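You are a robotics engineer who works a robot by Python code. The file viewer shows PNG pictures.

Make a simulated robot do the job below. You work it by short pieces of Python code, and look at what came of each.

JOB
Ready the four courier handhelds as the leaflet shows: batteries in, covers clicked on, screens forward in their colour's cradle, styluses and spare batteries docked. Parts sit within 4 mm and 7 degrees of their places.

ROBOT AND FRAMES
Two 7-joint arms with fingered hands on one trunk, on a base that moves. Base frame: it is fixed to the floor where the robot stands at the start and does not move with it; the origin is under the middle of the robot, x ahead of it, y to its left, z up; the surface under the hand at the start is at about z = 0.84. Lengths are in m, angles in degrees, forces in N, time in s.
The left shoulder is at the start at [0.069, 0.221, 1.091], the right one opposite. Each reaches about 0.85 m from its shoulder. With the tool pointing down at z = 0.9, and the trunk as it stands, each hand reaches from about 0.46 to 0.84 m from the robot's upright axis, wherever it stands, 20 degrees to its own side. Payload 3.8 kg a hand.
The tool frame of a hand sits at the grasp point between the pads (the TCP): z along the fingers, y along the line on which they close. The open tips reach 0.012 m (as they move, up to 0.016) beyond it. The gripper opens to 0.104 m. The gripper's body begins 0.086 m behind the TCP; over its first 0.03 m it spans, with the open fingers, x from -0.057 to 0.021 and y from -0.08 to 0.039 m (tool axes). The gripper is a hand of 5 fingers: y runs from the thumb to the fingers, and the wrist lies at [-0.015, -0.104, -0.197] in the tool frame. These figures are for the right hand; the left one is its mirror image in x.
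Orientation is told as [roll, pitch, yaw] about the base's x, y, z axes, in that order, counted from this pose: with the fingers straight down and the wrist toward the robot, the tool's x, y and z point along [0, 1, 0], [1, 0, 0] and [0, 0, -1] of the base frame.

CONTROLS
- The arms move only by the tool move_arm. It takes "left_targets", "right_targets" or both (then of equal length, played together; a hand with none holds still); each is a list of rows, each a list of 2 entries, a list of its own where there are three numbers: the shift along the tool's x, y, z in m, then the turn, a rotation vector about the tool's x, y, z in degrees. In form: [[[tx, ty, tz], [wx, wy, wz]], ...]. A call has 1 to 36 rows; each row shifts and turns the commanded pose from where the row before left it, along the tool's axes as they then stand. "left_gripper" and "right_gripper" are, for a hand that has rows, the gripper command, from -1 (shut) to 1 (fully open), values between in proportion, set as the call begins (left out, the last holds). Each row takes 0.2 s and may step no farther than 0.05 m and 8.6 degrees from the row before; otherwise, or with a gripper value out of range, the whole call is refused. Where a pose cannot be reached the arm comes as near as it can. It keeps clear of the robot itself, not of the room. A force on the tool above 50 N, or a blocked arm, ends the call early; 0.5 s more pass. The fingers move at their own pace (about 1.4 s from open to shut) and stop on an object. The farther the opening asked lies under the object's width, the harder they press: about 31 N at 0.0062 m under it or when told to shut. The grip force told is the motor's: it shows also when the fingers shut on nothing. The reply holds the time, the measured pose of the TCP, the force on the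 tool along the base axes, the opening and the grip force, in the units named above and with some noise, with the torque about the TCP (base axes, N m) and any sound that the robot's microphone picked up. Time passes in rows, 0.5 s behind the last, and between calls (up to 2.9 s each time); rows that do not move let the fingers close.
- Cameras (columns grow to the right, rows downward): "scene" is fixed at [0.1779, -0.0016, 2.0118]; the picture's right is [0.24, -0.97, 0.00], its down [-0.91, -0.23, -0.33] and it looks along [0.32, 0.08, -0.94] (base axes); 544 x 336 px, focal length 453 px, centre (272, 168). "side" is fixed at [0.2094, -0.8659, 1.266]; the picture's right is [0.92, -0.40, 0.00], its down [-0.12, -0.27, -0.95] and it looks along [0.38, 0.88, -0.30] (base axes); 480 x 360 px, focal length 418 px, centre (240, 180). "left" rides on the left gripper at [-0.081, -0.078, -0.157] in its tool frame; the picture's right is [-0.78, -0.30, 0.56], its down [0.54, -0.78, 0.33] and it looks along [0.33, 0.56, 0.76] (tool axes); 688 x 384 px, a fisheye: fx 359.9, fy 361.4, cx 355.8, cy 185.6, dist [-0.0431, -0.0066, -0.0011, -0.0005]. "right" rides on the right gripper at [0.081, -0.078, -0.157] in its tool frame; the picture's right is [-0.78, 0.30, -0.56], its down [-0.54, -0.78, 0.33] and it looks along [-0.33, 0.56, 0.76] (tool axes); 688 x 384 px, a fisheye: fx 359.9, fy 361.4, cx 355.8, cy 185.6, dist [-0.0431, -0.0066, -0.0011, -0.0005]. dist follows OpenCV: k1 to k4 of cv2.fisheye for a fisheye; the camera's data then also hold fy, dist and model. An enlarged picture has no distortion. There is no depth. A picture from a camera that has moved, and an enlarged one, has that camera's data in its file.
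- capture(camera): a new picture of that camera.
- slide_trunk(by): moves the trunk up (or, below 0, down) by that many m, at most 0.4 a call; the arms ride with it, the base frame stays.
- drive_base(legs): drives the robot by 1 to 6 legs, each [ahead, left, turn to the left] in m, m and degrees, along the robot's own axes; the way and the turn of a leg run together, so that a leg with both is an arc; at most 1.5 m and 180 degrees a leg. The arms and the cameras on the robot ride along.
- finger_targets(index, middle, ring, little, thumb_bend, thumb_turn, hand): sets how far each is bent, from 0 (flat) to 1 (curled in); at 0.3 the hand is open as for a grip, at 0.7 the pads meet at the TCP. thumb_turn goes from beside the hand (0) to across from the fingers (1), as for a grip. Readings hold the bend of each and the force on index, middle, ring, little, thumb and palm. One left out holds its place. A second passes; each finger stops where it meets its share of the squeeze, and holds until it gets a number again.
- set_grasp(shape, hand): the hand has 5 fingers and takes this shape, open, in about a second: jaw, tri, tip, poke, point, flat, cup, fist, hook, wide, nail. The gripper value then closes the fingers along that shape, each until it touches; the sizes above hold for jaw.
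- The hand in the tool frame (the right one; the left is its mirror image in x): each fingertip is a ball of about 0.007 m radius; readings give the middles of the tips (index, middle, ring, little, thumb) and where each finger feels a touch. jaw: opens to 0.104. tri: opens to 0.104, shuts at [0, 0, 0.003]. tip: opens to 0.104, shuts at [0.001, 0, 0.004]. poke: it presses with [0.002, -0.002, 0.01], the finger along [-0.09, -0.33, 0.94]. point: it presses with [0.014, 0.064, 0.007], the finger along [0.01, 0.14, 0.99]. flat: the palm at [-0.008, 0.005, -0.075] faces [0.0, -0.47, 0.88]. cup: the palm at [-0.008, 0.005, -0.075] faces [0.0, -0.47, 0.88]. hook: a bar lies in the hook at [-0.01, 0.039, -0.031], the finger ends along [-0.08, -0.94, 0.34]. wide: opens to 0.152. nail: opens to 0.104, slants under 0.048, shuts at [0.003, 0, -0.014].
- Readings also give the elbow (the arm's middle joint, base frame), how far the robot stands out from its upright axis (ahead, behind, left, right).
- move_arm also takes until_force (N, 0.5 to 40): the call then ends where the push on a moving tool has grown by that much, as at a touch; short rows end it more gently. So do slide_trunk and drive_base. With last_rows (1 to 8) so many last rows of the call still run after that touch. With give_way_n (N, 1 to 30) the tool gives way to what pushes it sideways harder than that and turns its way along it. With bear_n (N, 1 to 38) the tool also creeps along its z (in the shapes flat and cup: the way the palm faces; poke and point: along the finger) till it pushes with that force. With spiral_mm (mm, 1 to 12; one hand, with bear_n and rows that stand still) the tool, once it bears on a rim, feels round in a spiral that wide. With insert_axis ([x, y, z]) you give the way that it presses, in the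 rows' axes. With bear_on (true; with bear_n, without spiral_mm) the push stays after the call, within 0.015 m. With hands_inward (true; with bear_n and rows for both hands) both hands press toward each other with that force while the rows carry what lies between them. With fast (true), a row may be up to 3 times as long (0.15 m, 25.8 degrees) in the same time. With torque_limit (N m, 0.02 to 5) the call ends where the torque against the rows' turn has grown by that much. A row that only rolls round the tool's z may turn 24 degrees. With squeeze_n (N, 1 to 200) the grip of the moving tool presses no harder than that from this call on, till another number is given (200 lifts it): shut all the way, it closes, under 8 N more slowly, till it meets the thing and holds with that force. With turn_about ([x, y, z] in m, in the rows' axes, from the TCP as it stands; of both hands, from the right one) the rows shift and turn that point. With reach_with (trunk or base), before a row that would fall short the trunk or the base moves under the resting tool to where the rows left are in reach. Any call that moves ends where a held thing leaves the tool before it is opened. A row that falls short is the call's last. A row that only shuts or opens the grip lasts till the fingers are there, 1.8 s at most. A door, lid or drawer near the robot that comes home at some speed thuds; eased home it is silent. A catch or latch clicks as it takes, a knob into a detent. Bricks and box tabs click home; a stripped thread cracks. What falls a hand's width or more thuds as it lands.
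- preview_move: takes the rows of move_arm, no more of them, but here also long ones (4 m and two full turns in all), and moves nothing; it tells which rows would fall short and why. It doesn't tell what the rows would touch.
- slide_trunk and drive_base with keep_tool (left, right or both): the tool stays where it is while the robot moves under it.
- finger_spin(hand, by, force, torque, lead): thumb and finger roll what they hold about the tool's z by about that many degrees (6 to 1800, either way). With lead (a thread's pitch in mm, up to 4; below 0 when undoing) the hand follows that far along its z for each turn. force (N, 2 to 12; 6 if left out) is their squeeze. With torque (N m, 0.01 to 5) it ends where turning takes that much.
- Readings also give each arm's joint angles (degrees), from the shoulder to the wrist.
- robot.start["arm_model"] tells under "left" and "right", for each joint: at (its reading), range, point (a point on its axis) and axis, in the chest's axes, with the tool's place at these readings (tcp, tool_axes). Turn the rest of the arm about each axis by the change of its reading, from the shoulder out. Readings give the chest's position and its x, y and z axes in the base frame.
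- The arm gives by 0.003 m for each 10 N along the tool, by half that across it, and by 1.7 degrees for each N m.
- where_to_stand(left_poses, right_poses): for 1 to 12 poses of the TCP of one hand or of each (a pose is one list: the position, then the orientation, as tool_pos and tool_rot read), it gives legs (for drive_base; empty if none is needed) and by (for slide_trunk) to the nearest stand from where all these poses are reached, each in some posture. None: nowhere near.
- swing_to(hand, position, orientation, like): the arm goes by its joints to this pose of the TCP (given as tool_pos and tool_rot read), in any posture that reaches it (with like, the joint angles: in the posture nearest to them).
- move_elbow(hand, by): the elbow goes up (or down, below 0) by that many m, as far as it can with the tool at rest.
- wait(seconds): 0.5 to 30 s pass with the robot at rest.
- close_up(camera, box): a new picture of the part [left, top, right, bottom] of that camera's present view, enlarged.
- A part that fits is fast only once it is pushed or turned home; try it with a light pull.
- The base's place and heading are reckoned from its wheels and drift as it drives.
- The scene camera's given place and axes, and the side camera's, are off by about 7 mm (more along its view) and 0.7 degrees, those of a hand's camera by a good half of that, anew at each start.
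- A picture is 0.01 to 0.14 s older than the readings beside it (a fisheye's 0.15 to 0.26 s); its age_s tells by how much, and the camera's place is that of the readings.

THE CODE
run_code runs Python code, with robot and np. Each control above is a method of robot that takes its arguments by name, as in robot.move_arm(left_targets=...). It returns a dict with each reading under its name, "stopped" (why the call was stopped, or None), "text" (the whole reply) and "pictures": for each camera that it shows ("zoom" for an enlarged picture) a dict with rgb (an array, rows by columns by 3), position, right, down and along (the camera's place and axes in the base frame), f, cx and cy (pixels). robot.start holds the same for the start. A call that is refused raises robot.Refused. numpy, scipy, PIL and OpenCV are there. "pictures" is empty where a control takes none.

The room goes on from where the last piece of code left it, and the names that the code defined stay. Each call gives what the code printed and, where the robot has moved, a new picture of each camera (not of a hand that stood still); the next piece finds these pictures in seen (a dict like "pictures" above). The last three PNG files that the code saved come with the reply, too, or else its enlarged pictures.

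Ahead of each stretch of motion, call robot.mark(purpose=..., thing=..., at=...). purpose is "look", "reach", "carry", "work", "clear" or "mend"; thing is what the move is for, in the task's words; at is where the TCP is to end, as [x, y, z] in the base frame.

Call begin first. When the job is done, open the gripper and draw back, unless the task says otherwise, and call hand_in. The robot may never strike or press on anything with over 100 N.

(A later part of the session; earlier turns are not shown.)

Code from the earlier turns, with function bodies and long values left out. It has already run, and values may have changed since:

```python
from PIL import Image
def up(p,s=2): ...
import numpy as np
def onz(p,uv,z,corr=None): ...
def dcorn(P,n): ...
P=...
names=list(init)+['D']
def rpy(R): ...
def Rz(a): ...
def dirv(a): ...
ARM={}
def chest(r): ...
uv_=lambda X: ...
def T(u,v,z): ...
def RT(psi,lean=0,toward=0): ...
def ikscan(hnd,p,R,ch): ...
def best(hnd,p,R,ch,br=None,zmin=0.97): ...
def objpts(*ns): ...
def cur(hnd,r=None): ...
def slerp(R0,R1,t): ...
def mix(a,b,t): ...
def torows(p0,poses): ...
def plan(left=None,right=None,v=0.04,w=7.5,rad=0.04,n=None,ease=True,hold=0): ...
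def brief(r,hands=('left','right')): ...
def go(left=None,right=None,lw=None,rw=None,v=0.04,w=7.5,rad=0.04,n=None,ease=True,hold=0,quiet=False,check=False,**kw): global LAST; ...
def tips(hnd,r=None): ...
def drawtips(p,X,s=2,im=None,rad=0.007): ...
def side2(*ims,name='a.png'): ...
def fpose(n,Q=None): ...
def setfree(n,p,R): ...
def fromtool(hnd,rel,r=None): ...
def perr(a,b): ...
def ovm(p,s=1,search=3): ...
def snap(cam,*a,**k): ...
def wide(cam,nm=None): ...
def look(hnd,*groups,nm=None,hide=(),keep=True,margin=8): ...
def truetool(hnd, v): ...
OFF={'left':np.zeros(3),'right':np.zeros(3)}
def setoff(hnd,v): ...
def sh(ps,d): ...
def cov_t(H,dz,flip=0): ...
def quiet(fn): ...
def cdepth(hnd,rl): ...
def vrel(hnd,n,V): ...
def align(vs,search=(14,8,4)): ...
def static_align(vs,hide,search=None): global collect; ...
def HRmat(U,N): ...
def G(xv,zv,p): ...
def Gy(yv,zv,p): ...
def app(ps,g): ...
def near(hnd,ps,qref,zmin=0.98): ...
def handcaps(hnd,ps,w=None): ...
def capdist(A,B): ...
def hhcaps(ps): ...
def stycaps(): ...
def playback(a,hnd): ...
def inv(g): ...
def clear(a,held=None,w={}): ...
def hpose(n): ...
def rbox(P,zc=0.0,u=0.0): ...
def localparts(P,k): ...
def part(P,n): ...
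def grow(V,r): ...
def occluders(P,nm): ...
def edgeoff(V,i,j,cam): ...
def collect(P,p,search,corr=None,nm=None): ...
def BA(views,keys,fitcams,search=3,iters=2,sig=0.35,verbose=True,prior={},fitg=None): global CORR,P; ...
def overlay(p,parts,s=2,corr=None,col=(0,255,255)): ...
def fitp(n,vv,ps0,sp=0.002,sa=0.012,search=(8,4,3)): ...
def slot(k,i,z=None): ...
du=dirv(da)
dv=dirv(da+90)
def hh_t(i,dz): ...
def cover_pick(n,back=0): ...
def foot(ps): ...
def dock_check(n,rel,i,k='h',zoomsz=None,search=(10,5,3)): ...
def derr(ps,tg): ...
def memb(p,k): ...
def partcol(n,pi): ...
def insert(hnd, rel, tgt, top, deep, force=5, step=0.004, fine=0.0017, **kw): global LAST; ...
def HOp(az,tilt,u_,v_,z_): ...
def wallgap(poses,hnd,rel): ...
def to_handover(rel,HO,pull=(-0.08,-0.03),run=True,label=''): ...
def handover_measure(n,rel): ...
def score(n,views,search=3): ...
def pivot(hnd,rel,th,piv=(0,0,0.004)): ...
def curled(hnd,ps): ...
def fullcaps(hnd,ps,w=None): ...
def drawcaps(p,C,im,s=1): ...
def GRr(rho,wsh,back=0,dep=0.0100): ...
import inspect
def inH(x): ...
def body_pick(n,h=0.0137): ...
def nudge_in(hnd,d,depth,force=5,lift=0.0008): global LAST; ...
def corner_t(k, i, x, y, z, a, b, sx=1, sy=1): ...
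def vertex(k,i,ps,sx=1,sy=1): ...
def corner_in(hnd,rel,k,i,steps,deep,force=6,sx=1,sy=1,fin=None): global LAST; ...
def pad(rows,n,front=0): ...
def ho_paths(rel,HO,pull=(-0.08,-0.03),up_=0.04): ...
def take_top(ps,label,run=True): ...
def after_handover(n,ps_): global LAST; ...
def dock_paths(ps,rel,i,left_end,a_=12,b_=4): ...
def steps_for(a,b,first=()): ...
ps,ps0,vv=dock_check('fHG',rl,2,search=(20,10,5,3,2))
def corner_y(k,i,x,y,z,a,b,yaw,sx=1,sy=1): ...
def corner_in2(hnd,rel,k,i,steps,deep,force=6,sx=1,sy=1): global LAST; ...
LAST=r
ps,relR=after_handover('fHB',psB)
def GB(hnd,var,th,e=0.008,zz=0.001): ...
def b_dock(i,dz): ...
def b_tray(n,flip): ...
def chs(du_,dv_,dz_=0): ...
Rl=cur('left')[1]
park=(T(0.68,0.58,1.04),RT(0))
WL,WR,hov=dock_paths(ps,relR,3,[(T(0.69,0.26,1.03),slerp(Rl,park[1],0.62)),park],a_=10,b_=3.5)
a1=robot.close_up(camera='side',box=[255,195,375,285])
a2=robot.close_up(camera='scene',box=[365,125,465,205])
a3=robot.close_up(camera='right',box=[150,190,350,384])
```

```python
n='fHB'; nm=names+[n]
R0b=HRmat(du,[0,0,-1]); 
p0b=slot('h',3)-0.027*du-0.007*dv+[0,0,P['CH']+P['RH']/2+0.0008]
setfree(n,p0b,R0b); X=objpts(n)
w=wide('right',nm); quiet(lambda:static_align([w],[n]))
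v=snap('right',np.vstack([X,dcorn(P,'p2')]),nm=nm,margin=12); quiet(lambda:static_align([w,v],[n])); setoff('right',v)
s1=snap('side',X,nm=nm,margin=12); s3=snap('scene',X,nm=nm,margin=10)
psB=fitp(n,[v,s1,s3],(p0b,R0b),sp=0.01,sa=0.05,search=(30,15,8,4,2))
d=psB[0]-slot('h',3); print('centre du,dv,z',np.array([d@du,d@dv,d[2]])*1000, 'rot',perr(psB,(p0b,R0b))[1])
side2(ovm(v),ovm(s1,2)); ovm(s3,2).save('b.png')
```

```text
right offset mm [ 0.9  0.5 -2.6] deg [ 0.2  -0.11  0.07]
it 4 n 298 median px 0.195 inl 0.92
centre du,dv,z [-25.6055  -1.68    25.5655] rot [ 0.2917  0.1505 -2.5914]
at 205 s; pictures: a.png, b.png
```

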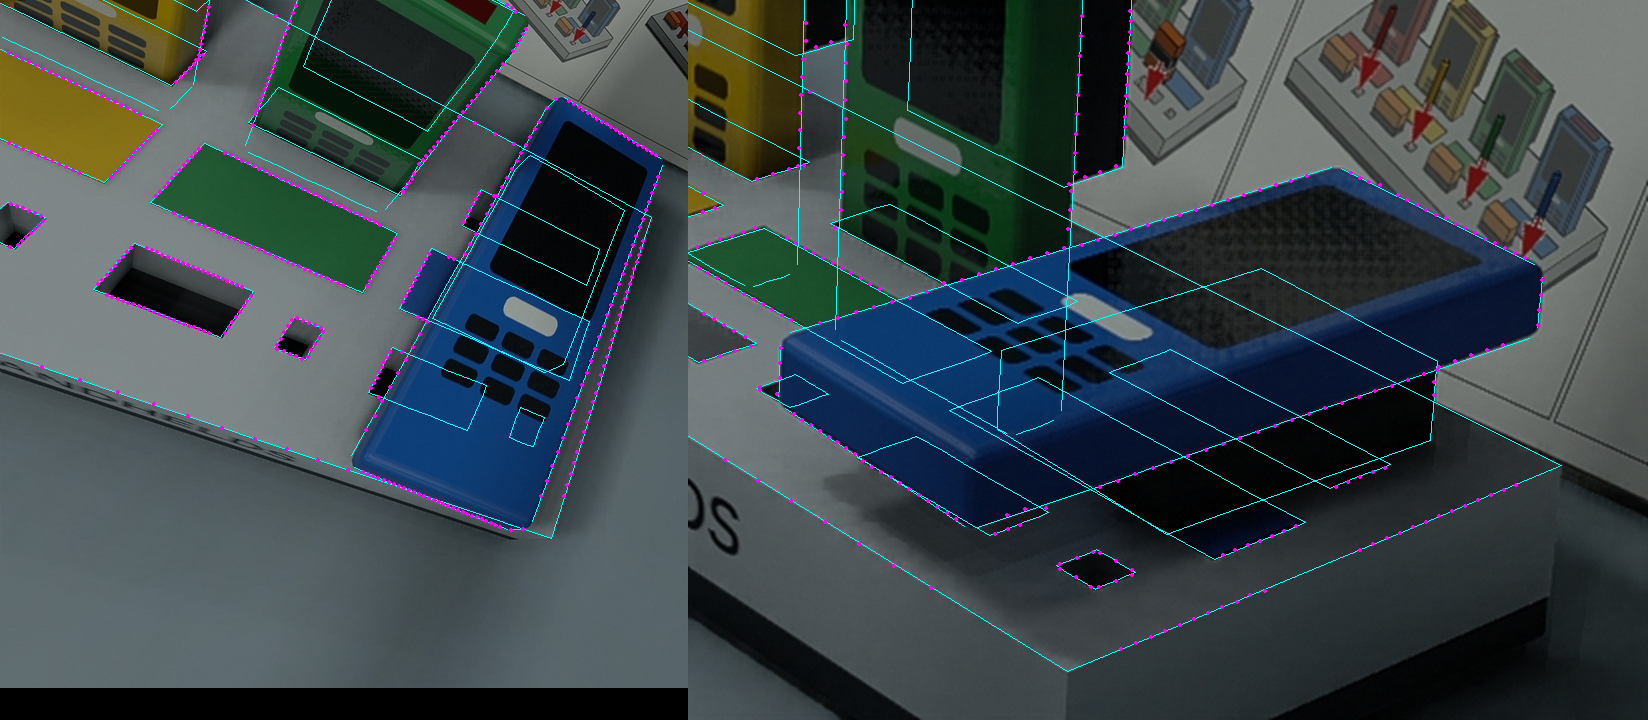

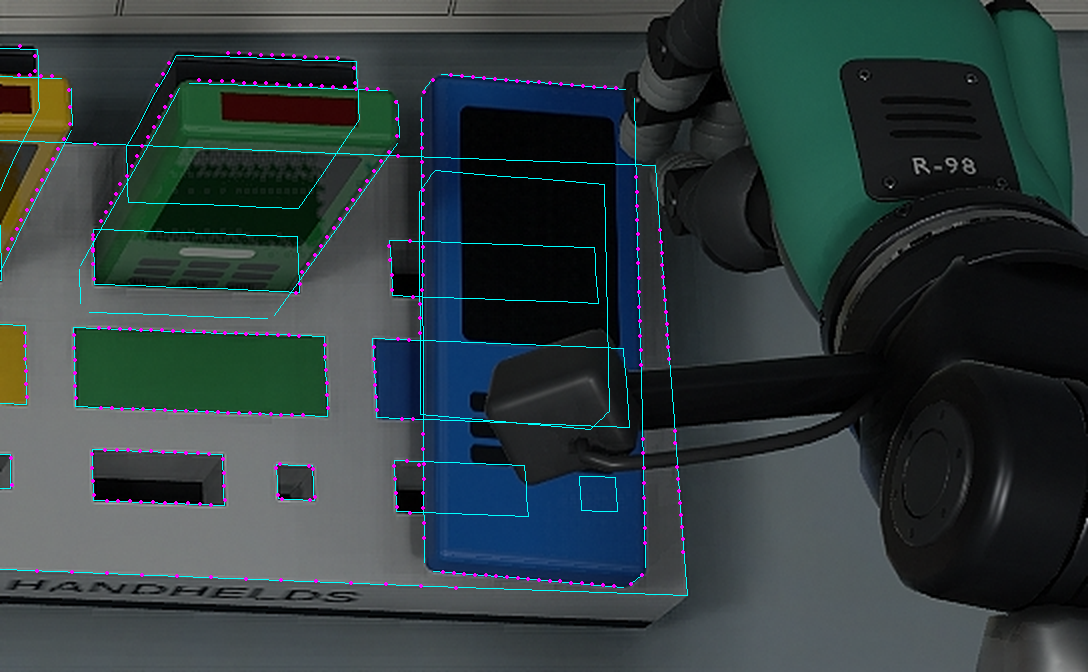

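```python
ch=chest(LAST)
def boxdist(C,ps,half,ctr=(0,0,0)):
    t=np.linspace(0,1,9)[:,None]; m=9
    for a,b,r_ in C:
        x=np.abs((a+t*(b-a)-ps[0])@ps[1]-np.array(ctr))-np.array(half); d=np.linalg.norm(np.maximum(x,0),axis=1)+np.minimum(x.max(1),0); m=min(m,d.min()-r_)
    return m
def hhdist(C,ps): return min(boxdist(C,ps,(P['RL']/2,P['RW']/2,P['RH']/2)),boxdist(C,ps,(P['CL']/2,P['CW']/2,P['CH']/2),(P['Ho'],0,P['RH']/2+P['CH']/2)))
def GS_(th,Ug,wb=0,nn=0.0):
    # side grip from the screen side; the hand leans th toward the top end; fingers on the left
    t=np.radians(th); z=np.array([-np.sin(t),0,np.cos(t)]); y=np.array([0,-1.,0]); R=np.array([np.cross(y,z),y,z]).T
    return np.array([Ug,wb,nn])-R@[0,0,0.0038],R
G=fpose('fHG')
for th in(0,10,20,25):
    for Ug in(0.004,-0.004):
        g_=GS_(th,Ug,0.002); pk=app(psB,g_); dk=app(hh_t(3,-0.028),g_); hv=app(corner_t('h',3,3,3,3,8,3),g_)
        o=[(round(best('right',*x,chs(*off),br=-1,zmin=0.92)[0])) for off in((0,0),(-0.05,0.03)) for x in(pk,hv,dk)]
        cam=dk[0]+dk[1]@[0.081,-0.078,-0.165]
        print(th,Ug,'ik',o,'green: pick %.1f dock %.1f'%(1000*hhdist(fullcaps('right',pk,0.064),G),1000*hhdist(fullcaps('right',dk,0.064),G)),'cam',uv_(cam).round(3),best('right',*pk,ch,br=-1)[1].round() if o[0]>-99 else None,best('right',*dk,ch,br=-1,zmin=0.92)[1].round() if o[2]>-99 else None)
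print(rpy(pk[1]))
```

```text
0 0.004 ik [14, 33, 36, -99, 25, 11] green: pick 2.7 dock 6.4 cam [[ 0.399 -0.48   0.849]] [ 125.   67. -133.   41.  145. -101. -117.] [   5.  108.  -50.   79. -127.  -79.  133.]
0 -0.004 ik [14, 33, 36, -99, 18, 11] green: pick 5.9 dock 6.4 cam [[ 0.399 -0.48   0.841]] [ 126.   70. -130.   45.  141. -101. -115.] [   3.  107.  -48.   78. -127.  -79.  133.]
10 0.004 ik [-99, 33, 31, -99, 23, 15] green: pick 2.6 dock 5.5 cam [[ 0.387 -0.479  0.879]] None [  -2.  116.  -48.   81. -125.  -77.  140.]
10 -0.004 ik [2, 33, 32, -99, 22, 12] green: pick 3.3 dock 5.5 cam [[ 0.387 -0.479  0.871]] [ 115.   54. -143.   21.  158. -113. -120.] [  -3.  115.  -47.   80. -125.  -77.  140.]
20 0.004 ik [-99, 25, 27, -99, 22, 23] green: pick 2.8 dock 3.7 cam [[ 0.381 -0.479  0.911]] None [   3.   48.   48.   82.  111.  -85. -145.]
20 -0.004 ik [-99, 26, 25, -99, 21, 23] green: pick 2.9 dock 3.7 cam [[ 0.381 -0.479  0.903]] None [  -0.   50.   47.   81.  114.  -82. -147.]
25 0.004 ik [-99, 29, 30, -99, 25, 26] green: pick 2.8 dock 2.8 cam [[ 0.38  -0.479  0.928]] None [   1.   52.   46.   81.  112.  -85. -141.]
25 -0.004 ik [-99, 28, 30, -99, 24, 26] green: pick 2.6 dock 2.8 cam [[ 0.38  -0.479  0.92 ]] None [   1.   52.   46.   81.  111.  -84. -142.]
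[25.097  -0.3135 98.8159]
at 205 s; pictures: none, as the robot has not moved
```

```python
bx=np.array([0.0775,0.2015,0]); hd=11.0
def chb(ah,lf,tn=0,dz_=0):
    Q=Rz(tn); return (bx+ah*dirv(hd)+lf*dirv(hd+90)+Q@(ch[0]-bx)+np.array([0,0,dz_]),Q@ch[1])
def track(hnd,poses,c,q0=None,zmin=0.95):
    # best continuous joint path through the poses: returns the least margin
    prevQ=None
    for k,ps_ in enumerate(poses):
        o=ikscan(hnd,*ps_,c)
        if o is None: return -99,None
        Q,mg,el=o; ok=(el[:,2]>zmin)&(mg>0)&(Q[:,0]>20)&(Q[:,2]<30)
        if not ok.any(): return -99,None
        Q,mg=Q[ok],mg[ok]
        if prevQ is None:
            val=mg if q0 is None else np.where(np.abs(Q-q0).max(1)<30,mg,-99); hist=[(Q,None)]
        else:
            D=np.abs(Q[:,None]-prevQ[None]).max(2); sc=np.where(D<30,np.minimum(val[None],mg[:,None])-0.02*D,-99); j=sc.argmax(1); val=sc.max(1); hist.append((Q,j))
        prevQ=Q
    i=val.argmax(); m=val[i]; path=[]
    for Q,j in hist[::-1]:
        path.append(Q[i]); i=j[i] if j is not None else i
    return m,np.array(path[::-1])
g_=GS_(20,0.002,0.002); pk=app(psB,g_); hv=app(hh_t(3,0.005),g_); dk=app(hh_t(3,-0.028),g_)
seq=[pk]+[sh(mix(pk,hv,t),[0,0,0.03*np.sin(np.pi*t)]) for t in np.linspace(0.1,1,10)]+[dk]
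for off in[(0,-0.1,0),(0,-0.15,0),(0,-0.2,0),(0,-0.25,0),(0,-0.3,0),(-0.05,-0.25,0),(-0.05,-0.3,0),(0,-0.15,12),(-0.04,-0.2,15),(-0.06,-0.2,25)]:
    m,Qp=track('right',seq,chb(*off)); print(off,round(m),None if Qp is None else (Qp[0].round().tolist(),Qp[-1].round().tolist()))
print(ARM['right']['rng'].T)
```

```text
(0, -0.1, 0) 9 ([123.0, 61.0, -132.0, 52.0, -34.0, 105.0, 86.0], [155.0, 128.0, -132.0, 105.0, -55.0, 60.0, 38.0])
(0, -0.15, 0) 9 ([111.0, 67.0, -107.0, 65.0, -45.0, 102.0, 99.0], [93.0, 113.0, -99.0, 115.0, -8.0, 35.0, 6.0])
(0, -0.2, 0) 14 ([112.0, 68.0, -106.0, 74.0, -44.0, 97.0, 106.0], [92.0, 113.0, -99.0, 123.0, -9.0, 26.0, 7.0])
(0, -0.25, 0) 11 ([118.0, 66.0, -113.0, 82.0, 139.0, -90.0, -69.0], [138.0, 122.0, -134.0, 131.0, 118.0, -30.0, -129.0])
(0, -0.3, 0) 5 ([109.0, 64.0, -102.0, 87.0, 135.0, -86.0, -61.0], [138.0, 117.0, -138.0, 137.0, 103.0, -21.0, -114.0])
(-0.05, -0.25, 0) 19 ([118.0, 54.0, -119.0, 65.0, -34.0, 92.0, 104.0], [124.0, 103.0, -126.0, 122.0, -37.0, 18.0, 34.0])
(-0.05, -0.3, 0) 13 ([117.0, 52.0, -117.0, 71.0, -34.0, 86.0, 110.0], [90.0, 97.0, -96.0, 128.0, -26.0, 6.0, 26.0])
(0, -0.15, 12) 7 ([41.0, 88.0, -29.0, 75.0, -53.0, 106.0, 102.0], [113.0, 137.0, -109.0, 117.0, -30.0, 45.0, 21.0])
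(-0.04, -0.2, 15) 12 ([114.0, 86.0, -104.0, 75.0, -49.0, 101.0, 106.0], [109.0, 134.0, -109.0, 122.0, -27.0, 34.0, 21.0])
(-0.06, -0.2, 25) 3 ([24.0, 109.0, -39.0, 74.0, -27.0, 93.0, 90.0], [85.0, 141.0, -102.0, 119.0, 8.0, 36.0, -9.0])
[[ -66.  -23. -147.    2. -164. -115. -172.]
 [ 170.  147.  147.  144.  164.  115.  172.]]
at 205 s; pictures: none, as the robot has not moved
```

```python
sc=robot.capture(camera='scene')['pictures']['scene']
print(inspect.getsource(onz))
for px in[(75,216),(200,222),(300,226),(400,230),(495,233)]:
    print(px,uv_(onz(sc,np.array([px],float),0.8435)).round(3))
for th,Ug in((0,0.012),(5,0.010),(10,0.008),(14,0.006)):
    g_=GS_(th,Ug,0.002); pk=app(psB,g_); hv=app(hh_t(3,0.005),g_); dk=app(hh_t(3,-0.028),g_)
    seq=[pk]+[sh(mix(pk,hv,t),[0,0,0.03*np.sin(np.pi*t)]) for t in np.linspace(0.1,1,10)]+[dk]
    print(th,Ug,'cam',uv_(dk[0]+dk[1]@[0.081,-0.078,-0.165]).round(3))
    for off in[(0,0,0),(0,0,0,-0.08),(0,-0.05,0),(0,-0.1,0),(0,-0.15,0),(-0.03,-0.2,0)]:
        m,Qp=track('right',seq,chb(*off)); print('  ',off,round(m),None if Qp is None else (Qp[0].round().astype(int).tolist(),Qp[6].round().astype(int).tolist(),Qp[-1].round().astype(int).tolist()))
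```

```text
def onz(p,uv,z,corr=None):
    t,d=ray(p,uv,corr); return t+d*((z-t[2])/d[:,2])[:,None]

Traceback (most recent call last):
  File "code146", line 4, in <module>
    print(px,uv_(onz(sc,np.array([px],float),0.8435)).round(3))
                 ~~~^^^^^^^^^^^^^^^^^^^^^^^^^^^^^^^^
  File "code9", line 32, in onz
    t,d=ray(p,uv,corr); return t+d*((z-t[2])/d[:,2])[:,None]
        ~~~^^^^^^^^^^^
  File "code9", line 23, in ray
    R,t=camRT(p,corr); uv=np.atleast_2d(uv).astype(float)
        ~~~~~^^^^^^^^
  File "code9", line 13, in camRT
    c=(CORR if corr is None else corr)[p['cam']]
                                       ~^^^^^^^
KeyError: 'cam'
at 205 s; pictures: none, as the robot has not moved
```

```python
sc=wide('scene')
for px in[(75,216),(200,222),(300,226),(400,230),(495,233)]:
    print(px,uv_(onz(sc,np.array([px],float),0.8435)).round(3))
for th,Ug in((0,0.012),(5,0.010),(10,0.008),(14,0.006)):
    g_=GS_(th,Ug,0.002); pk=app(psB,g_); hv=app(hh_t(3,0.005),g_); dk=app(hh_t(3,-0.028),g_)
    seq=[pk]+[sh(mix(pk,hv,t),[0,0,0.03*np.sin(np.pi*t)]) for t in np.linspace(0.1,1,10)]+[dk]
    print(th,Ug,'cam',uv_(dk[0]+dk[1]@[0.081,-0.078,-0.165]).round(3))
    for off in[(0,0,0),(0,0,0,-0.08),(0,-0.05,0),(0,-0.1,0),(0,-0.15,0),(-0.03,-0.2,0)]:
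        m,Qp=track('right',seq,chb(*off)); print('  ',off,round(m),None if Qp is None else (Qp[0].round().astype(int).tolist(),Qp[6].round().astype(int).tolist(),Qp[-1].round().astype(int).tolist()))
up(sc,2).save('a.png')
```

```text
Traceback (most recent call last):
  File "code147", line 1, in <module>
    sc=wide('scene')
  File "code34", line 26, in wide
    p=_wide(cam,nm); rebase(p,LAST[cam+'_tool_pos'],LAST[cam+'_tool_rot']); GS.setdefault(p['grp'],3); return p
                              ~~~~^^^^^^^^^^^^^^^^^
KeyError: 'scene_tool_pos'
at 205 s; pictures: none, as the robot has not moved
```

```python
sc=dict(robot.capture(camera='scene')['pictures']['scene']); sc['cam']='scene'
for px in[(75,216),(200,222),(300,226),(400,230),(495,233)]:
    print(px,uv_(onz(sc,np.array([px],float),0.8435)).round(3))
for th,Ug in((0,0.012),(5,0.010),(10,0.008),(14,0.006)):
    g_=GS_(th,Ug,0.002); pk=app(psB,g_); hv=app(hh_t(3,0.005),g_); dk=app(hh_t(3,-0.028),g_)
    seq=[pk]+[sh(mix(pk,hv,t),[0,0,0.03*np.sin(np.pi*t)]) for t in np.linspace(0.1,1,10)]+[dk]
    print(th,Ug,'cam',uv_(dk[0]+dk[1]@[0.081,-0.078,-0.165]).round(3))
    for off in[(0,0,0),(0,0,0,-0.08),(0,-0.05,0),(0,-0.1,0),(0,-0.15,0),(-0.03,-0.2,0)]:
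        m,Qp=track('right',seq,chb(*off)); print('  ',off,round(m),None if Qp is None else (Qp[0].round().astype(int).tolist(),Qp[6].round().astype(int).tolist(),Qp[-1].round().astype(int).tolist()))
up(sc,2).save('a.png')
```

```text
(75, 216) [[0.446 0.472 0.844]]
(200, 222) [[0.428 0.14  0.844]]
(300, 226) [[ 0.415 -0.123  0.844]]
(400, 230) [[ 0.403 -0.385  0.844]]
(495, 233) [[ 0.393 -0.633  0.844]]
0 0.012 cam [[ 0.399 -0.48   0.857]]
   (0, 0, 0) 10 ([123, 64, -135, 37, -32, 102, 62], [150, 108, -122, 80, -49, 76, 46], [144, 116, -136, 80, -12, 65, -9])
   (0, 0, 0, -0.08) 0 ([129, 61, -131, 31, -36, 112, 66], [93, 102, -69, 78, -34, 75, 47], [123, 112, -113, 85, -6, 62, -4])
   (0, -0.05, 0) 16 ([123, 74, -119, 58, -45, 96, 76], [91, 108, -82, 93, -28, 60, 39], [134, 118, -131, 93, -8, 56, -13])
   (0, -0.1, 0) 16 ([85, 78, -68, 72, -57, 96, 89], [75, 112, -71, 104, -22, 50, 38], [130, 120, -130, 104, -8, 48, -14])
   (0, -0.15, 0) 24 ([109, 80, -97, 82, -51, 88, 94], [68, 114, -65, 114, -20, 41, 39], [111, 116, -121, 113, 11, 40, -30])
   (-0.03, -0.2, 0) 21 ([84, 73, -67, 83, -59, 88, 103], [29, 122, -37, 117, 11, 31, 19], [55, 105, -77, 117, 49, 40, -61])
5 0.01 cam [[ 0.392 -0.48   0.87 ]]
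   (0, 0, 0) 4 ([116, 57, -136, 25, -27, 109, 60], [144, 104, -119, 78, -48, 78, 49], [162, 124, -135, 81, -37, 69, 9])
   (0, 0, 0, -0.08) -99 None
   (0, -0.05, 0) 13 ([126, 68, -129, 52, -39, 99, 75], [109, 106, -93, 91, -39, 66, 50], [153, 127, -133, 94, -35, 60, 10])
   (0, -0.1, 0) 18 ([124, 74, -119, 67, -45, 94, 86], [110, 108, -94, 103, -42, 60, 56], [129, 120, -127, 105, -13, 47, -5])
   (0, -0.15, 0) 23 ([127, 75, -121, 78, -45, 89, 93], [123, 110, -103, 112, -51, 56, 66], [115, 117, -121, 114, -1, 38, -16])
   (-0.03, -0.2, 0) 22 ([118, 70, -111, 78, -46, 85, 98], [30, 119, -34, 115, -4, 34, 36], [53, 107, -73, 118, 46, 36, -53])
10 0.008 cam [[ 0.387 -0.479  0.883]]
   (0, 0, 0) -99 None
   (0, 0, 0, -0.08) -99 None
   (0, -0.05, 0) 10 ([125, 63, -135, 46, 146, -103, -106], [132, 104, -109, 89, 131, -73, -121], [157, 128, -132, 94, 137, -63, -161])
   (0, -0.1, 0) -99 ([84, 71, -65, 62, -62, 107, 93], [23, 127, -40, 100, 11, 53, 23], [25, 117, -59, 105, 48, 57, -44])
   (0, -0.15, 0) 14 ([95, 74, -81, 74, -55, 98, 99], [68, 110, -60, 110, -32, 50, 57], [120, 119, -121, 115, -15, 37, 0])
   (-0.03, -0.2, 0) 21 ([114, 67, -107, 74, -45, 90, 100], [41, 110, -36, 113, -28, 40, 59], [109, 109, -116, 119, 2, 26, -13])
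14 0.006 cam [[ 0.384 -0.479  0.894]]
   (0, 0, 0) -99 None
   (0, 0, 0, -0.08) -99 None
   (0, -0.05, 0) 3 ([117, 61, -124, 40, -38, 108, 76], [66, 104, -57, 87, -32, 68, 52], [99, 110, -105, 94, -1, 52, -5])
   (0, -0.1, 0) 13 ([127, 65, -132, 58, 144, -99, -95], [108, 103, -90, 99, 134, -67, -115], [151, 128, -131, 105, 133, -55, -153])
   (0, -0.15, 0) 15 ([116, 70, -111, 70, -45, 97, 97], [97, 105, -81, 108, -46, 59, 71], [141, 126, -130, 115, -43, 44, 26])
   (-0.03, -0.2, 0) 21 ([121, 63, -120, 70, -38, 91, 99], [78, 99, -64, 111, -49, 52, 78], [125, 112, -126, 119, -24, 27, 13])
at 205 s; pictures: a.png
```

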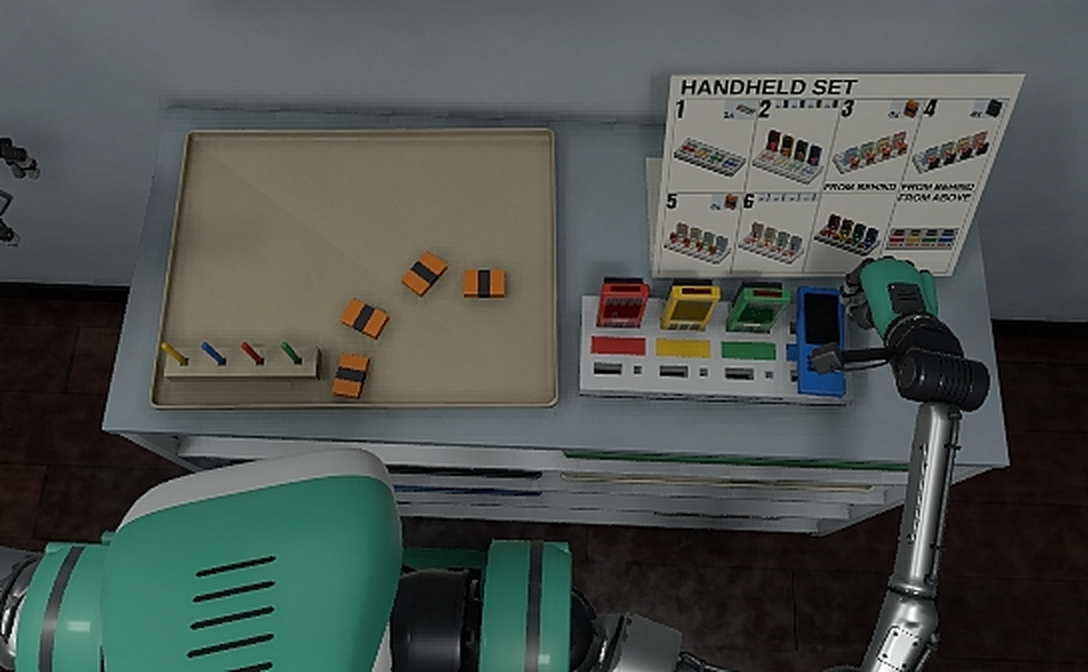

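```python
def blue_seq(th,Ug):
    g_=GS_(th,Ug,0.0015); pk=app(psB,g_); hv=app(corner_t('h',3,3,3,4,8,3),g_); dk=app(hh_t(3,-0.028),g_)
    return pk,hv,dk
c0=cur('right')
for s in(0.10,0.13,0.17):
  for th,Ug in((7,0.010),(12,0.007),(18,0.004)):
    d=s*dirv(hd+90); pk,hv,dk=[sh(x,d) for x in blue_seq(th,Ug)]
    W=[mix(c0,sh(pk,[0,0,0.08]-0.02*dv),0.5),sh(pk,[0,0,0.08]-0.02*dv),pk,sh(pk,[0,0,0.03])]+[sh(mix(pk,hv,t),[0,0,0.035*(1-t)]) for t in(0.33,0.66)]+[hv,dk]
    t=robot.preview_move(right_targets=torows(c0,W))['text'].split('\n')[0]; print(s,th,t[:260])
```

```text
0.1 7 every row is in reach
0.1 12 every row is in reach
0.1 18 every row is in reach
0.13 7 every row is in reach
0.13 12 every row is in reach
0.13 18 every row is in reach
0.17 7 every row is in reach
0.17 12 every row is in reach
0.17 18 every row is in reach
at 205 s; pictures: scene, side
```

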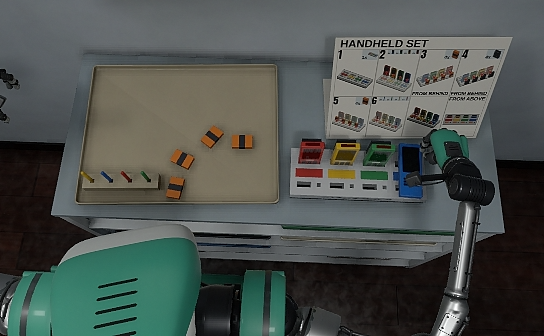

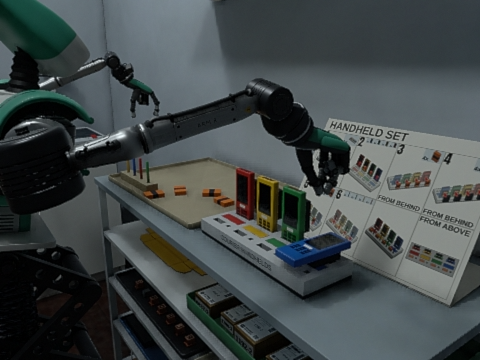

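```python
for s in(-0.02,0.0,0.03,0.06):
  for th,Ug in((5,0.012),(8,0.010),(12,0.007)):
    d=s*dirv(hd+90); pk,hv,dk=[sh(x,d) for x in blue_seq(th,Ug)]
    W=[mix(c0,sh(pk,[0,0,0.08]-0.02*dv),0.5),sh(pk,[0,0,0.08]-0.02*dv),pk,sh(pk,[0,0,0.03])]+[sh(mix(pk,hv,t),[0,0,0.035*(1-t)]) for t in(0.33,0.66)]+[hv,dk]
    t=robot.preview_move(right_targets=torows(c0,W))['text'].split('\n')[0]; print(s,th,t[:200])
```

```text
-0.02 5 right hand would fall short: row 2, 3, 4 (row 2: joint 6 at its end (1 is at the shoulder); short by 0.011 m and 18.0 degrees; another posture of the arm reaches the last pose; with reach_with the rob
-0.02 8 right hand would fall short: row 2, 3, 4 (row 2: joint 6 at its end (1 is at the shoulder); short by 0.013 m and 22.0 degrees; another posture of the arm reaches the last pose; with reach_with the rob
-0.02 12 right hand would fall short: row 2, 3, 4, 5 (row 2: joint 6 at its end (1 is at the shoulder); short by 0.015 m and 25.0 degrees; another posture of the arm reaches the last pose; with reach_with the 
0.0 5 right hand would fall short: row 2, 3 (row 2: joint 6 at its end (1 is at the shoulder); short by 0.006 m and 13.0 degrees; another posture of the arm reaches the last pose; with reach_with the robot 
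0.0 8 right hand would fall short: row 2, 3 (row 2: joint 6 at its end (1 is at the shoulder); short by 0.007 m and 15.0 degrees; another posture of the arm reaches the last pose; with reach_with the robot 
0.0 12 right hand would fall short: row 2, 3, 4 (row 2: joint 6 at its end (1 is at the shoulder); short by 0.009 m and 21.0 degrees; another posture of the arm reaches the last pose; with reach_with the rob
0.03 5 every row is in reach
0.03 8 every row is in reach
0.03 12 right hand would fall short: row 2 (row 2: joint 3, 6 at its end (1 is at the shoulder); short by 0.004 m and 9.0 degrees; another posture of the arm reaches the last pose; with reach_with the robot l
0.06 5 every row is in reach
0.06 8 every row is in reach
0.06 12 every row is in reach
at 205 s; pictures: scene, side
```

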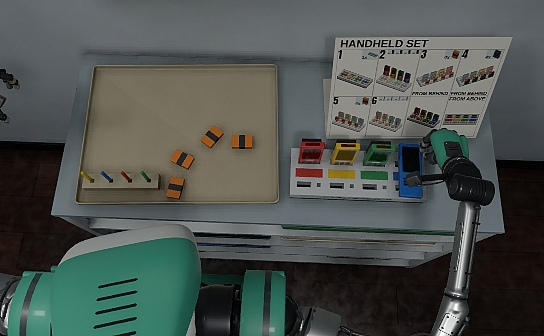

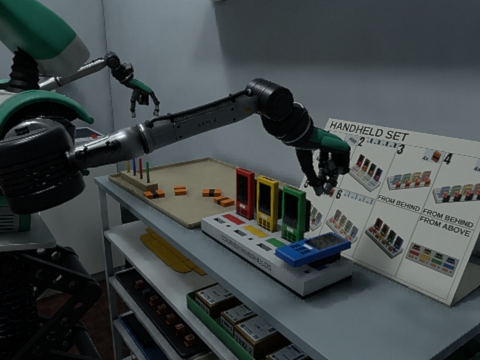

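```python
robot.mark(purpose='mend',thing='fallen blue handheld: stand where it can be regripped',at=(cur('right')[0]-0.12*dirv(hd+90)).tolist())
r=robot.drive_base(legs=[[0,-0.12,0]]); LAST=r; brief(r); print([l for l in r['text'].split('\n') if l.startswith(('robot x','chest','stands'))])
```

```text
t 206.9 stopped: None
  left [0.5441, 0.6132, 1.0387] [-0.1, 0.2, 14.0] F [-0.4, 0.0, -0.1] T [-0.01, 0.0, 0.0] w 0.0759 g 0.0 ff [0.0, 0.0, 0.0, 0.0, 0.0, 0.0] q [114, 82, -81, 98, 83, -76, 20]
  right [0.6563, -0.3823, 1.0276] [0.7, -11.8, 11.1] F [0.1, 0.9, -0.3] T [-0.01, -0.03, -0.02] w 0.0001 g 20.3 ff [0.0, 0.0, 0.1, 0.1, 0.0, 0.0] q [91, 109, -66, 99, 104, -55, -10]
['robot x, y, heading: [0.0983, 0.0831, 11.2]', 'stands out: [0.611, 0.388, 0.566, 0.63]', 'chest position: [0.1255, 0.0914, 1.1064]', 'chest axes: [[0.9615, 0.1915, -0.1972], [-0.1955, 0.9807, -0.0006], [0.1932, 0.0391, 0.9804]]']
at 207 s; pictures: scene, right, left, side
```

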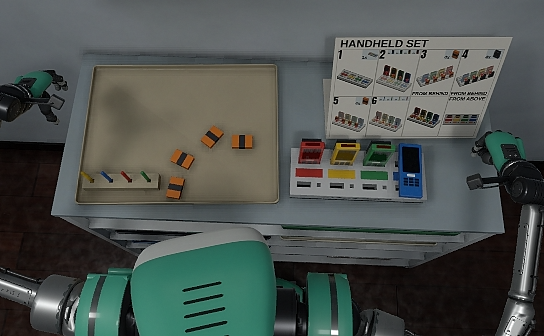

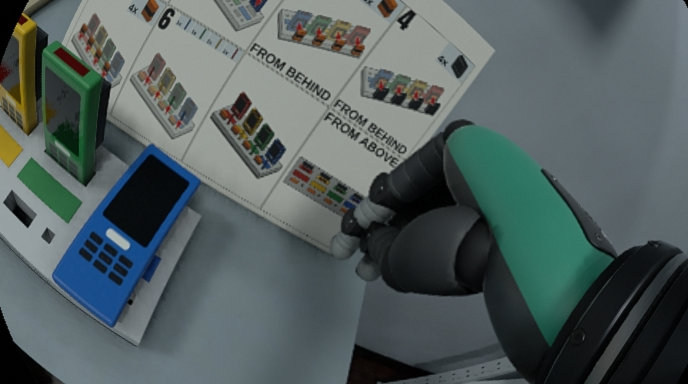

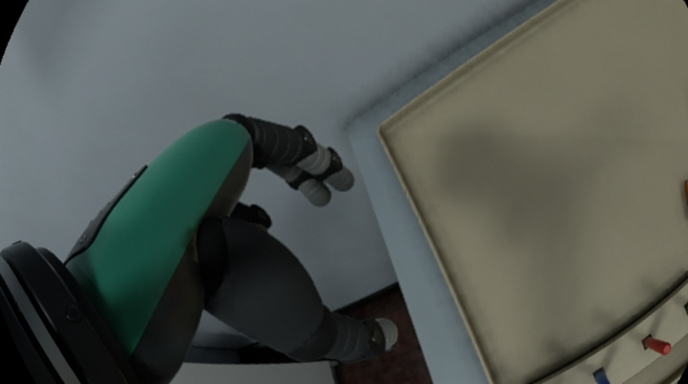

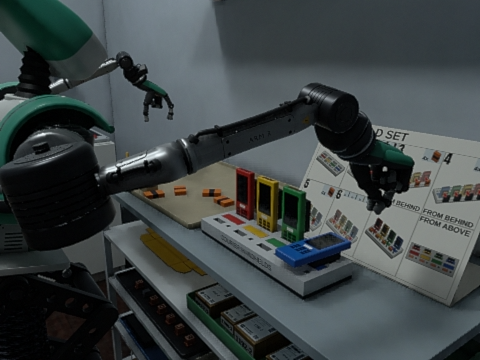

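```python
ch=chest(LAST); setfree('fHB',*psB)
if 'fHB' not in names: names.append('fHB')
w=wide('right'); static_align([w],[],search=(14,8,5,3)); v=snap('right',objpts('fHB','fHG'),margin=15); static_align([w,v],[]); setoff('right',v); ovm(v).save('a.png')
g_=GS_(12,0.007,0.0015); pk=app(psB,g_); c0=cur('right')
hv1=sh(pk,np.array([0,0,0.032])-0.012*dv-OFF['right'])
W=[(hv1[0]+[0,0,0.05]-0.03*dv,slerp(c0[1],pk[1],0.85)),hv1]
a=plan(None,W,rad=0.03,hold=3); L=playback(a,'right')
print('green',[round(1000*hhdist(fullcaps('right',x,0.066),fpose('fHG'))) for x in L]); print('blue',[round(1000*hhdist(fullcaps('right',x,0.066),psB)) for x in L])
print('leaflet',[round(1000*min((0.664+0.577*(q[2]-0.845)-uv_(q)[0,0])*0.866-r_ for a_,b_,r_ in fullcaps('right',x,0.066) for q in(a_,b_))) for x in L])
print(robot.preview_move(**a)['text'].split('\n')[0])
```

```text
it 3 n 256 median px 0.222 inl 0.89
('right', 206.9) [-0.1795  1.8976  1.5132] [ 0.1284  0.1901 -0.0575]
it 3 n 755 median px 0.297 inl 0.81
('right', 206.9) [-0.2311  2.3451  2.7094] [0.2057 0.0564 0.0232]
right offset mm [ 1.1 -1.6 -2.6] deg [ 0.05 -0.19  0.08]
green [169, 163, 150, 137, 125, 113, 101, 89, 77, 66, 54, 41, 28, 15, 9, 9, 9, 9]
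blue [134, 132, 122, 113, 105, 97, 91, 86, 81, 77, 71, 63, 49, 30, 21, 21, 21, 21]
leaflet [155, 154, 152, 150, 148, 146, 144, 143, 143, 143, 142, 136, 127, 117, 112, 112, 112, 112]
every row is in reach
at 207 s; pictures: scene, side, a.png
```

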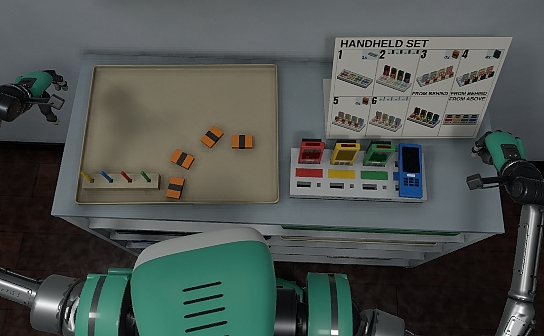

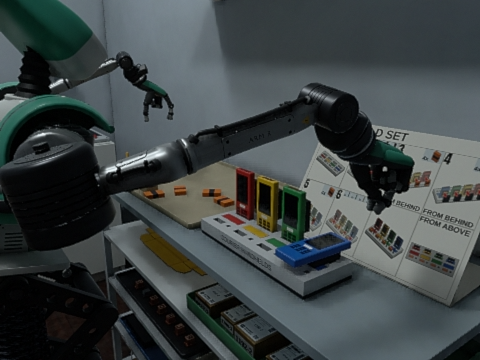

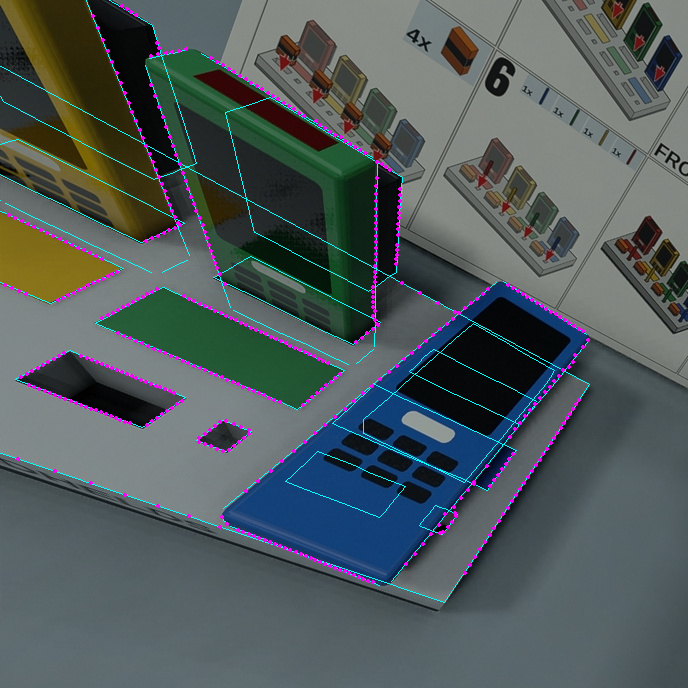

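```python
hv1=sh(pk,np.array([0,0,0.028])-0.016*dv-OFF['right'])
W=[(hv1[0]+[0,0,0.05]-0.03*dv,slerp(c0[1],pk[1],0.88)),hv1]
robot.mark(purpose='mend',thing='fallen blue handheld: reach for its sides',at=pk[0].tolist())
r=go(None,W,rw=0.065,rad=0.03,hold=3)
vr=look('right',('fHB',),keep=False,margin=25); setoff('right',vr[0])
X=tips('right')[[0,1,4]]+OFF['right']; print(((X-psB[0])@psB[1]*1000).round(1))
tp=truetool('right',vr[0]); print('green',1000*hhdist(fullcaps('right',tp),fpose('fHG')))
s1=snap('side',objpts('fHB','fHG'),margin=15)
side2(drawtips(vr[0],X,1,ovm(vr[0])),drawtips(s1,X,2,ovm(s1,2)))
```

```text
t 210.4 stopped: None
  right [0.6372, -0.2786, 0.9403] [12.0, -0.5, 98.8] F [-0.7, 0.3, -0.4] T [-0.02, 0.02, -0.01] w 0.065 g 0.1 ff [0.1, 0.1, 0.1, 0.0, 0.1, 0.0] q [91, 70, -69, 62, 120, -111, -83]
  >> right joints allow a turn about the tool's z of: [160.0, -10.0]
it 3 n 556 median px 0.275 inl 0.86
('right', 210.4) [ 0.7972  0.2243 -0.0352] [-0.0589 -0.0154 -0.1566]
right offset mm [0.9 0.  0.2] deg [-0.07 -0.11  0.11]
[[ -2.5 -22.1 -31.9]
 [ 14.1 -23.9 -28.5]
 [  6.3  56.2 -30.3]]
green 16.13949763447336
at 210 s; pictures: scene, right, side, a.png
```

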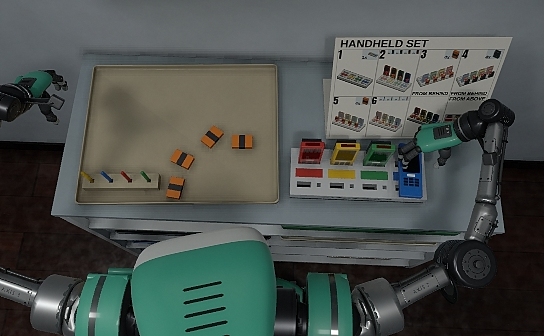

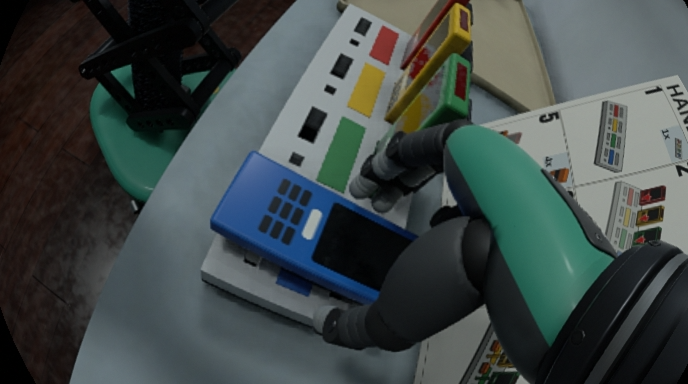

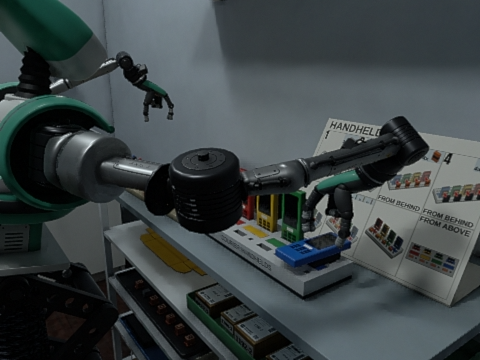

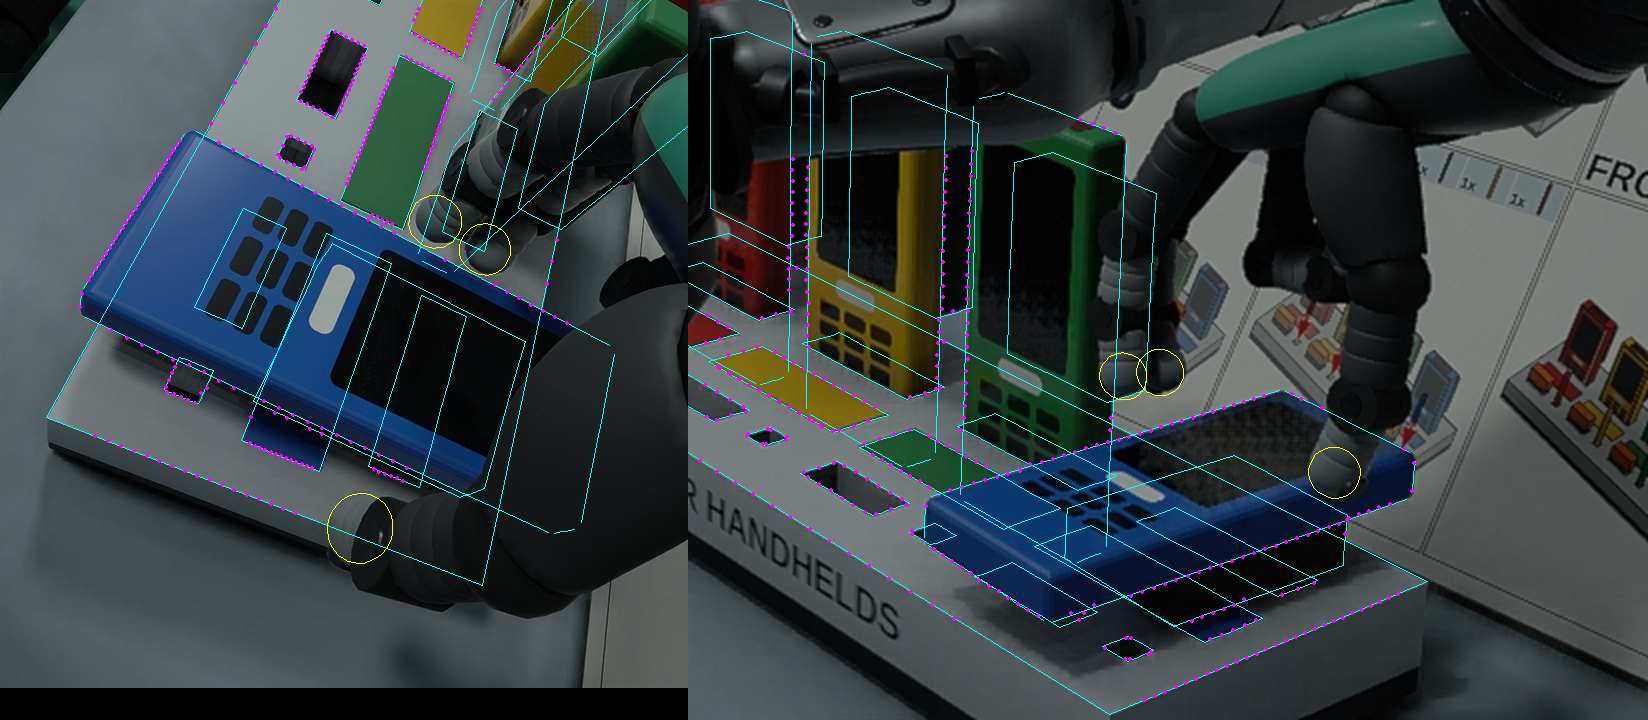

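```python
g_=GS_(11,0.005,0.0008,0.0005); pk=app(psB,g_)
print('green',1000*hhdist(fullcaps('right',pk),fpose('fHG')))
t=sh(pk,-OFF['right']); W=[sh(t,[0,0,0.021]),t]
a=plan(None,W,rad=0.006,v=0.008,hold=2); print(robot.preview_move(**a)['text'].split('\n')[0])
r=go(None,W,rad=0.006,v=0.008,hold=2,until_force=3)
vr=look('right',('fHB',),keep=False,margin=25); setoff('right',vr[0])
X=tips('right')[[0,1,4]]+OFF['right']; print(((X-psB[0])@psB[1]*1000).round(1))
s1=snap('side',objpts('fHB','fHG'),margin=15)
side2(drawtips(vr[0],X,1,ovm(vr[0])),drawtips(s1,X,2,ovm(s1,2)))
```

```text
green 0.20641082292554083
every row is in reach
t 212.4 stopped: stopped in row 6 (right hand): the force on the tool changed by as much as was asked; the commanded pose now lies on the row's line, as far along as the tool got
  right [0.6342, -0.2631, 0.9236] [11.4, -0.2, 98.7] F [0.3, -2.8, 0.0] T [0.04, 0.0, -0.06] w 0.0642 g 0.1 ff [0.0, 2.1, 0.0, 0.0, 0.1, 0.0] q [88, 72, -68, 67, 121, -106, -82]
  >> right joints allow a turn about the tool's z of: [160.0, -20.0] / stopped in row 6 (right hand): the force on the tool changed by as much as was asked; the commanded pose now lies on the row's line, as far along as the tool got
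it 3 n 560 median px 0.235 inl 0.86
('right', 212.4) [0.4243 1.3177 1.1435] [ 0.0103 -0.1114  0.0996]
right offset mm [ 0.8 -0.2 -1.5] deg [-0.05  0.14 -0.03]
[[ -3.1 -37.6 -13.1]
 [ 14.6 -37.1  -8.8]
 [  6.8  41.6 -11.7]]
at 212 s; pictures: scene, right, side, a.png
```

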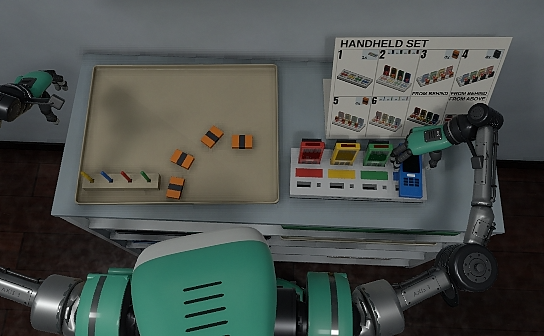

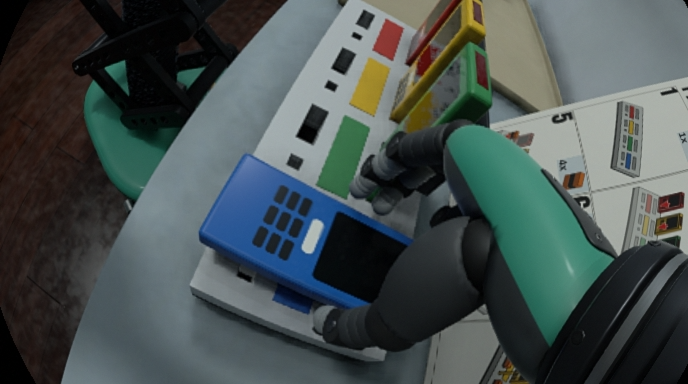

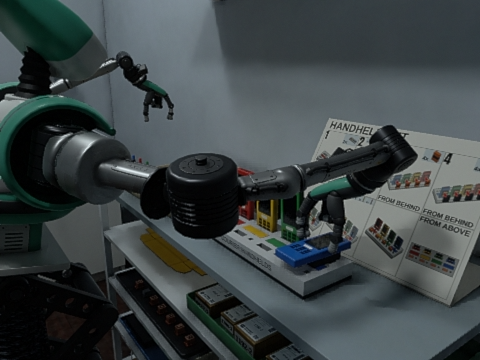

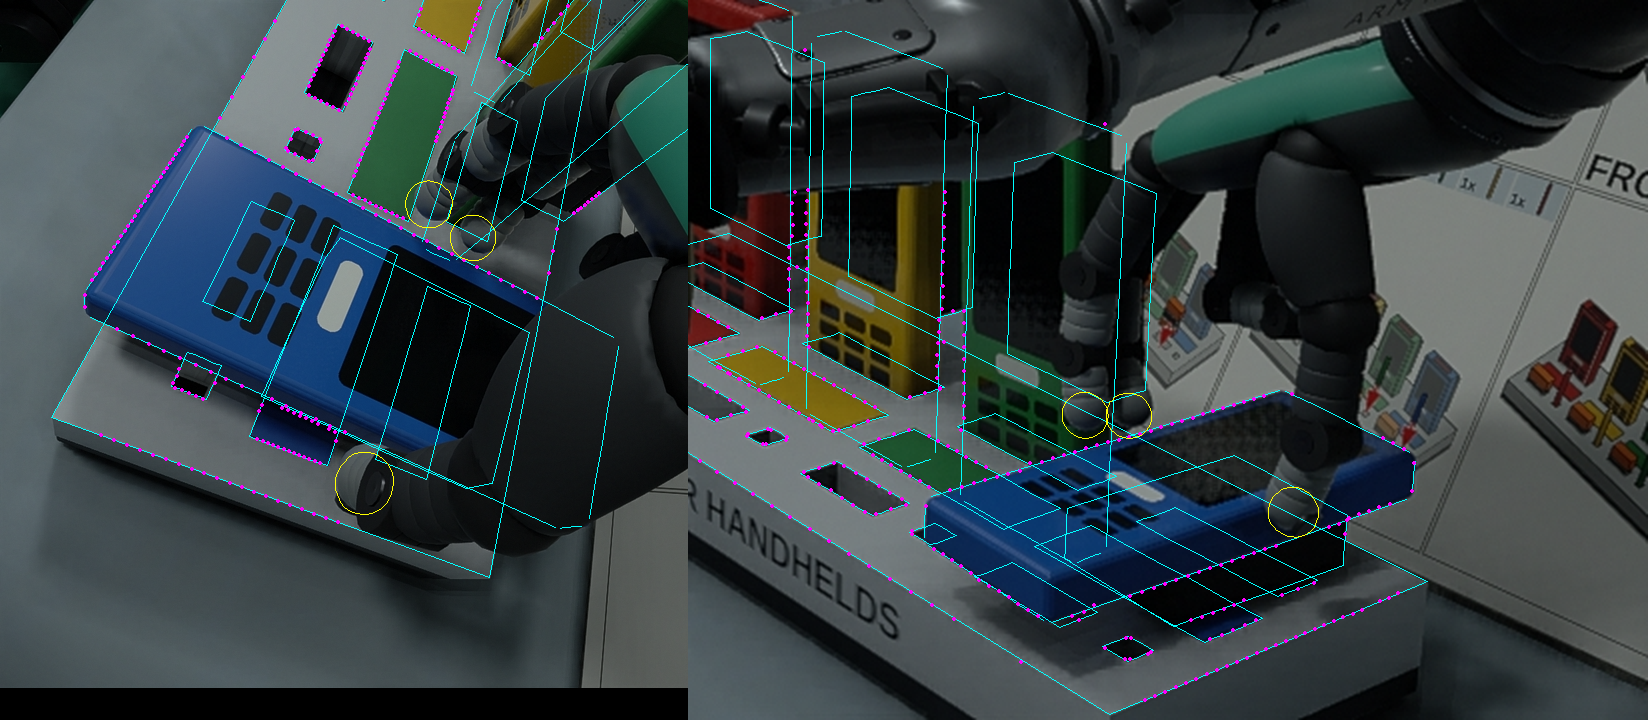

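```python
print(LAST['right_touch'])
tp=truetool('right',vr[0]); c=tp[0]+tp[1]@np.array(LAST['right_touch'][1]); G=fpose('fHG')
print('in green frame',((c-G[0])@G[1]*1000).round(1),'in blue frame',((c-psB[0])@psB[1]*1000).round(1))
s3=snap('scene',objpts('fHB','fHG'),margin=10); ovm(s3,2).save('a.png')
```

```text
[None, [-0.0092, 0.0659, -0.0366], None, None, None]
in green frame [30.3 24.2  0.3] in blue frame [ 22.9 -64.9 -49. ]
at 212 s; pictures: a.png
```

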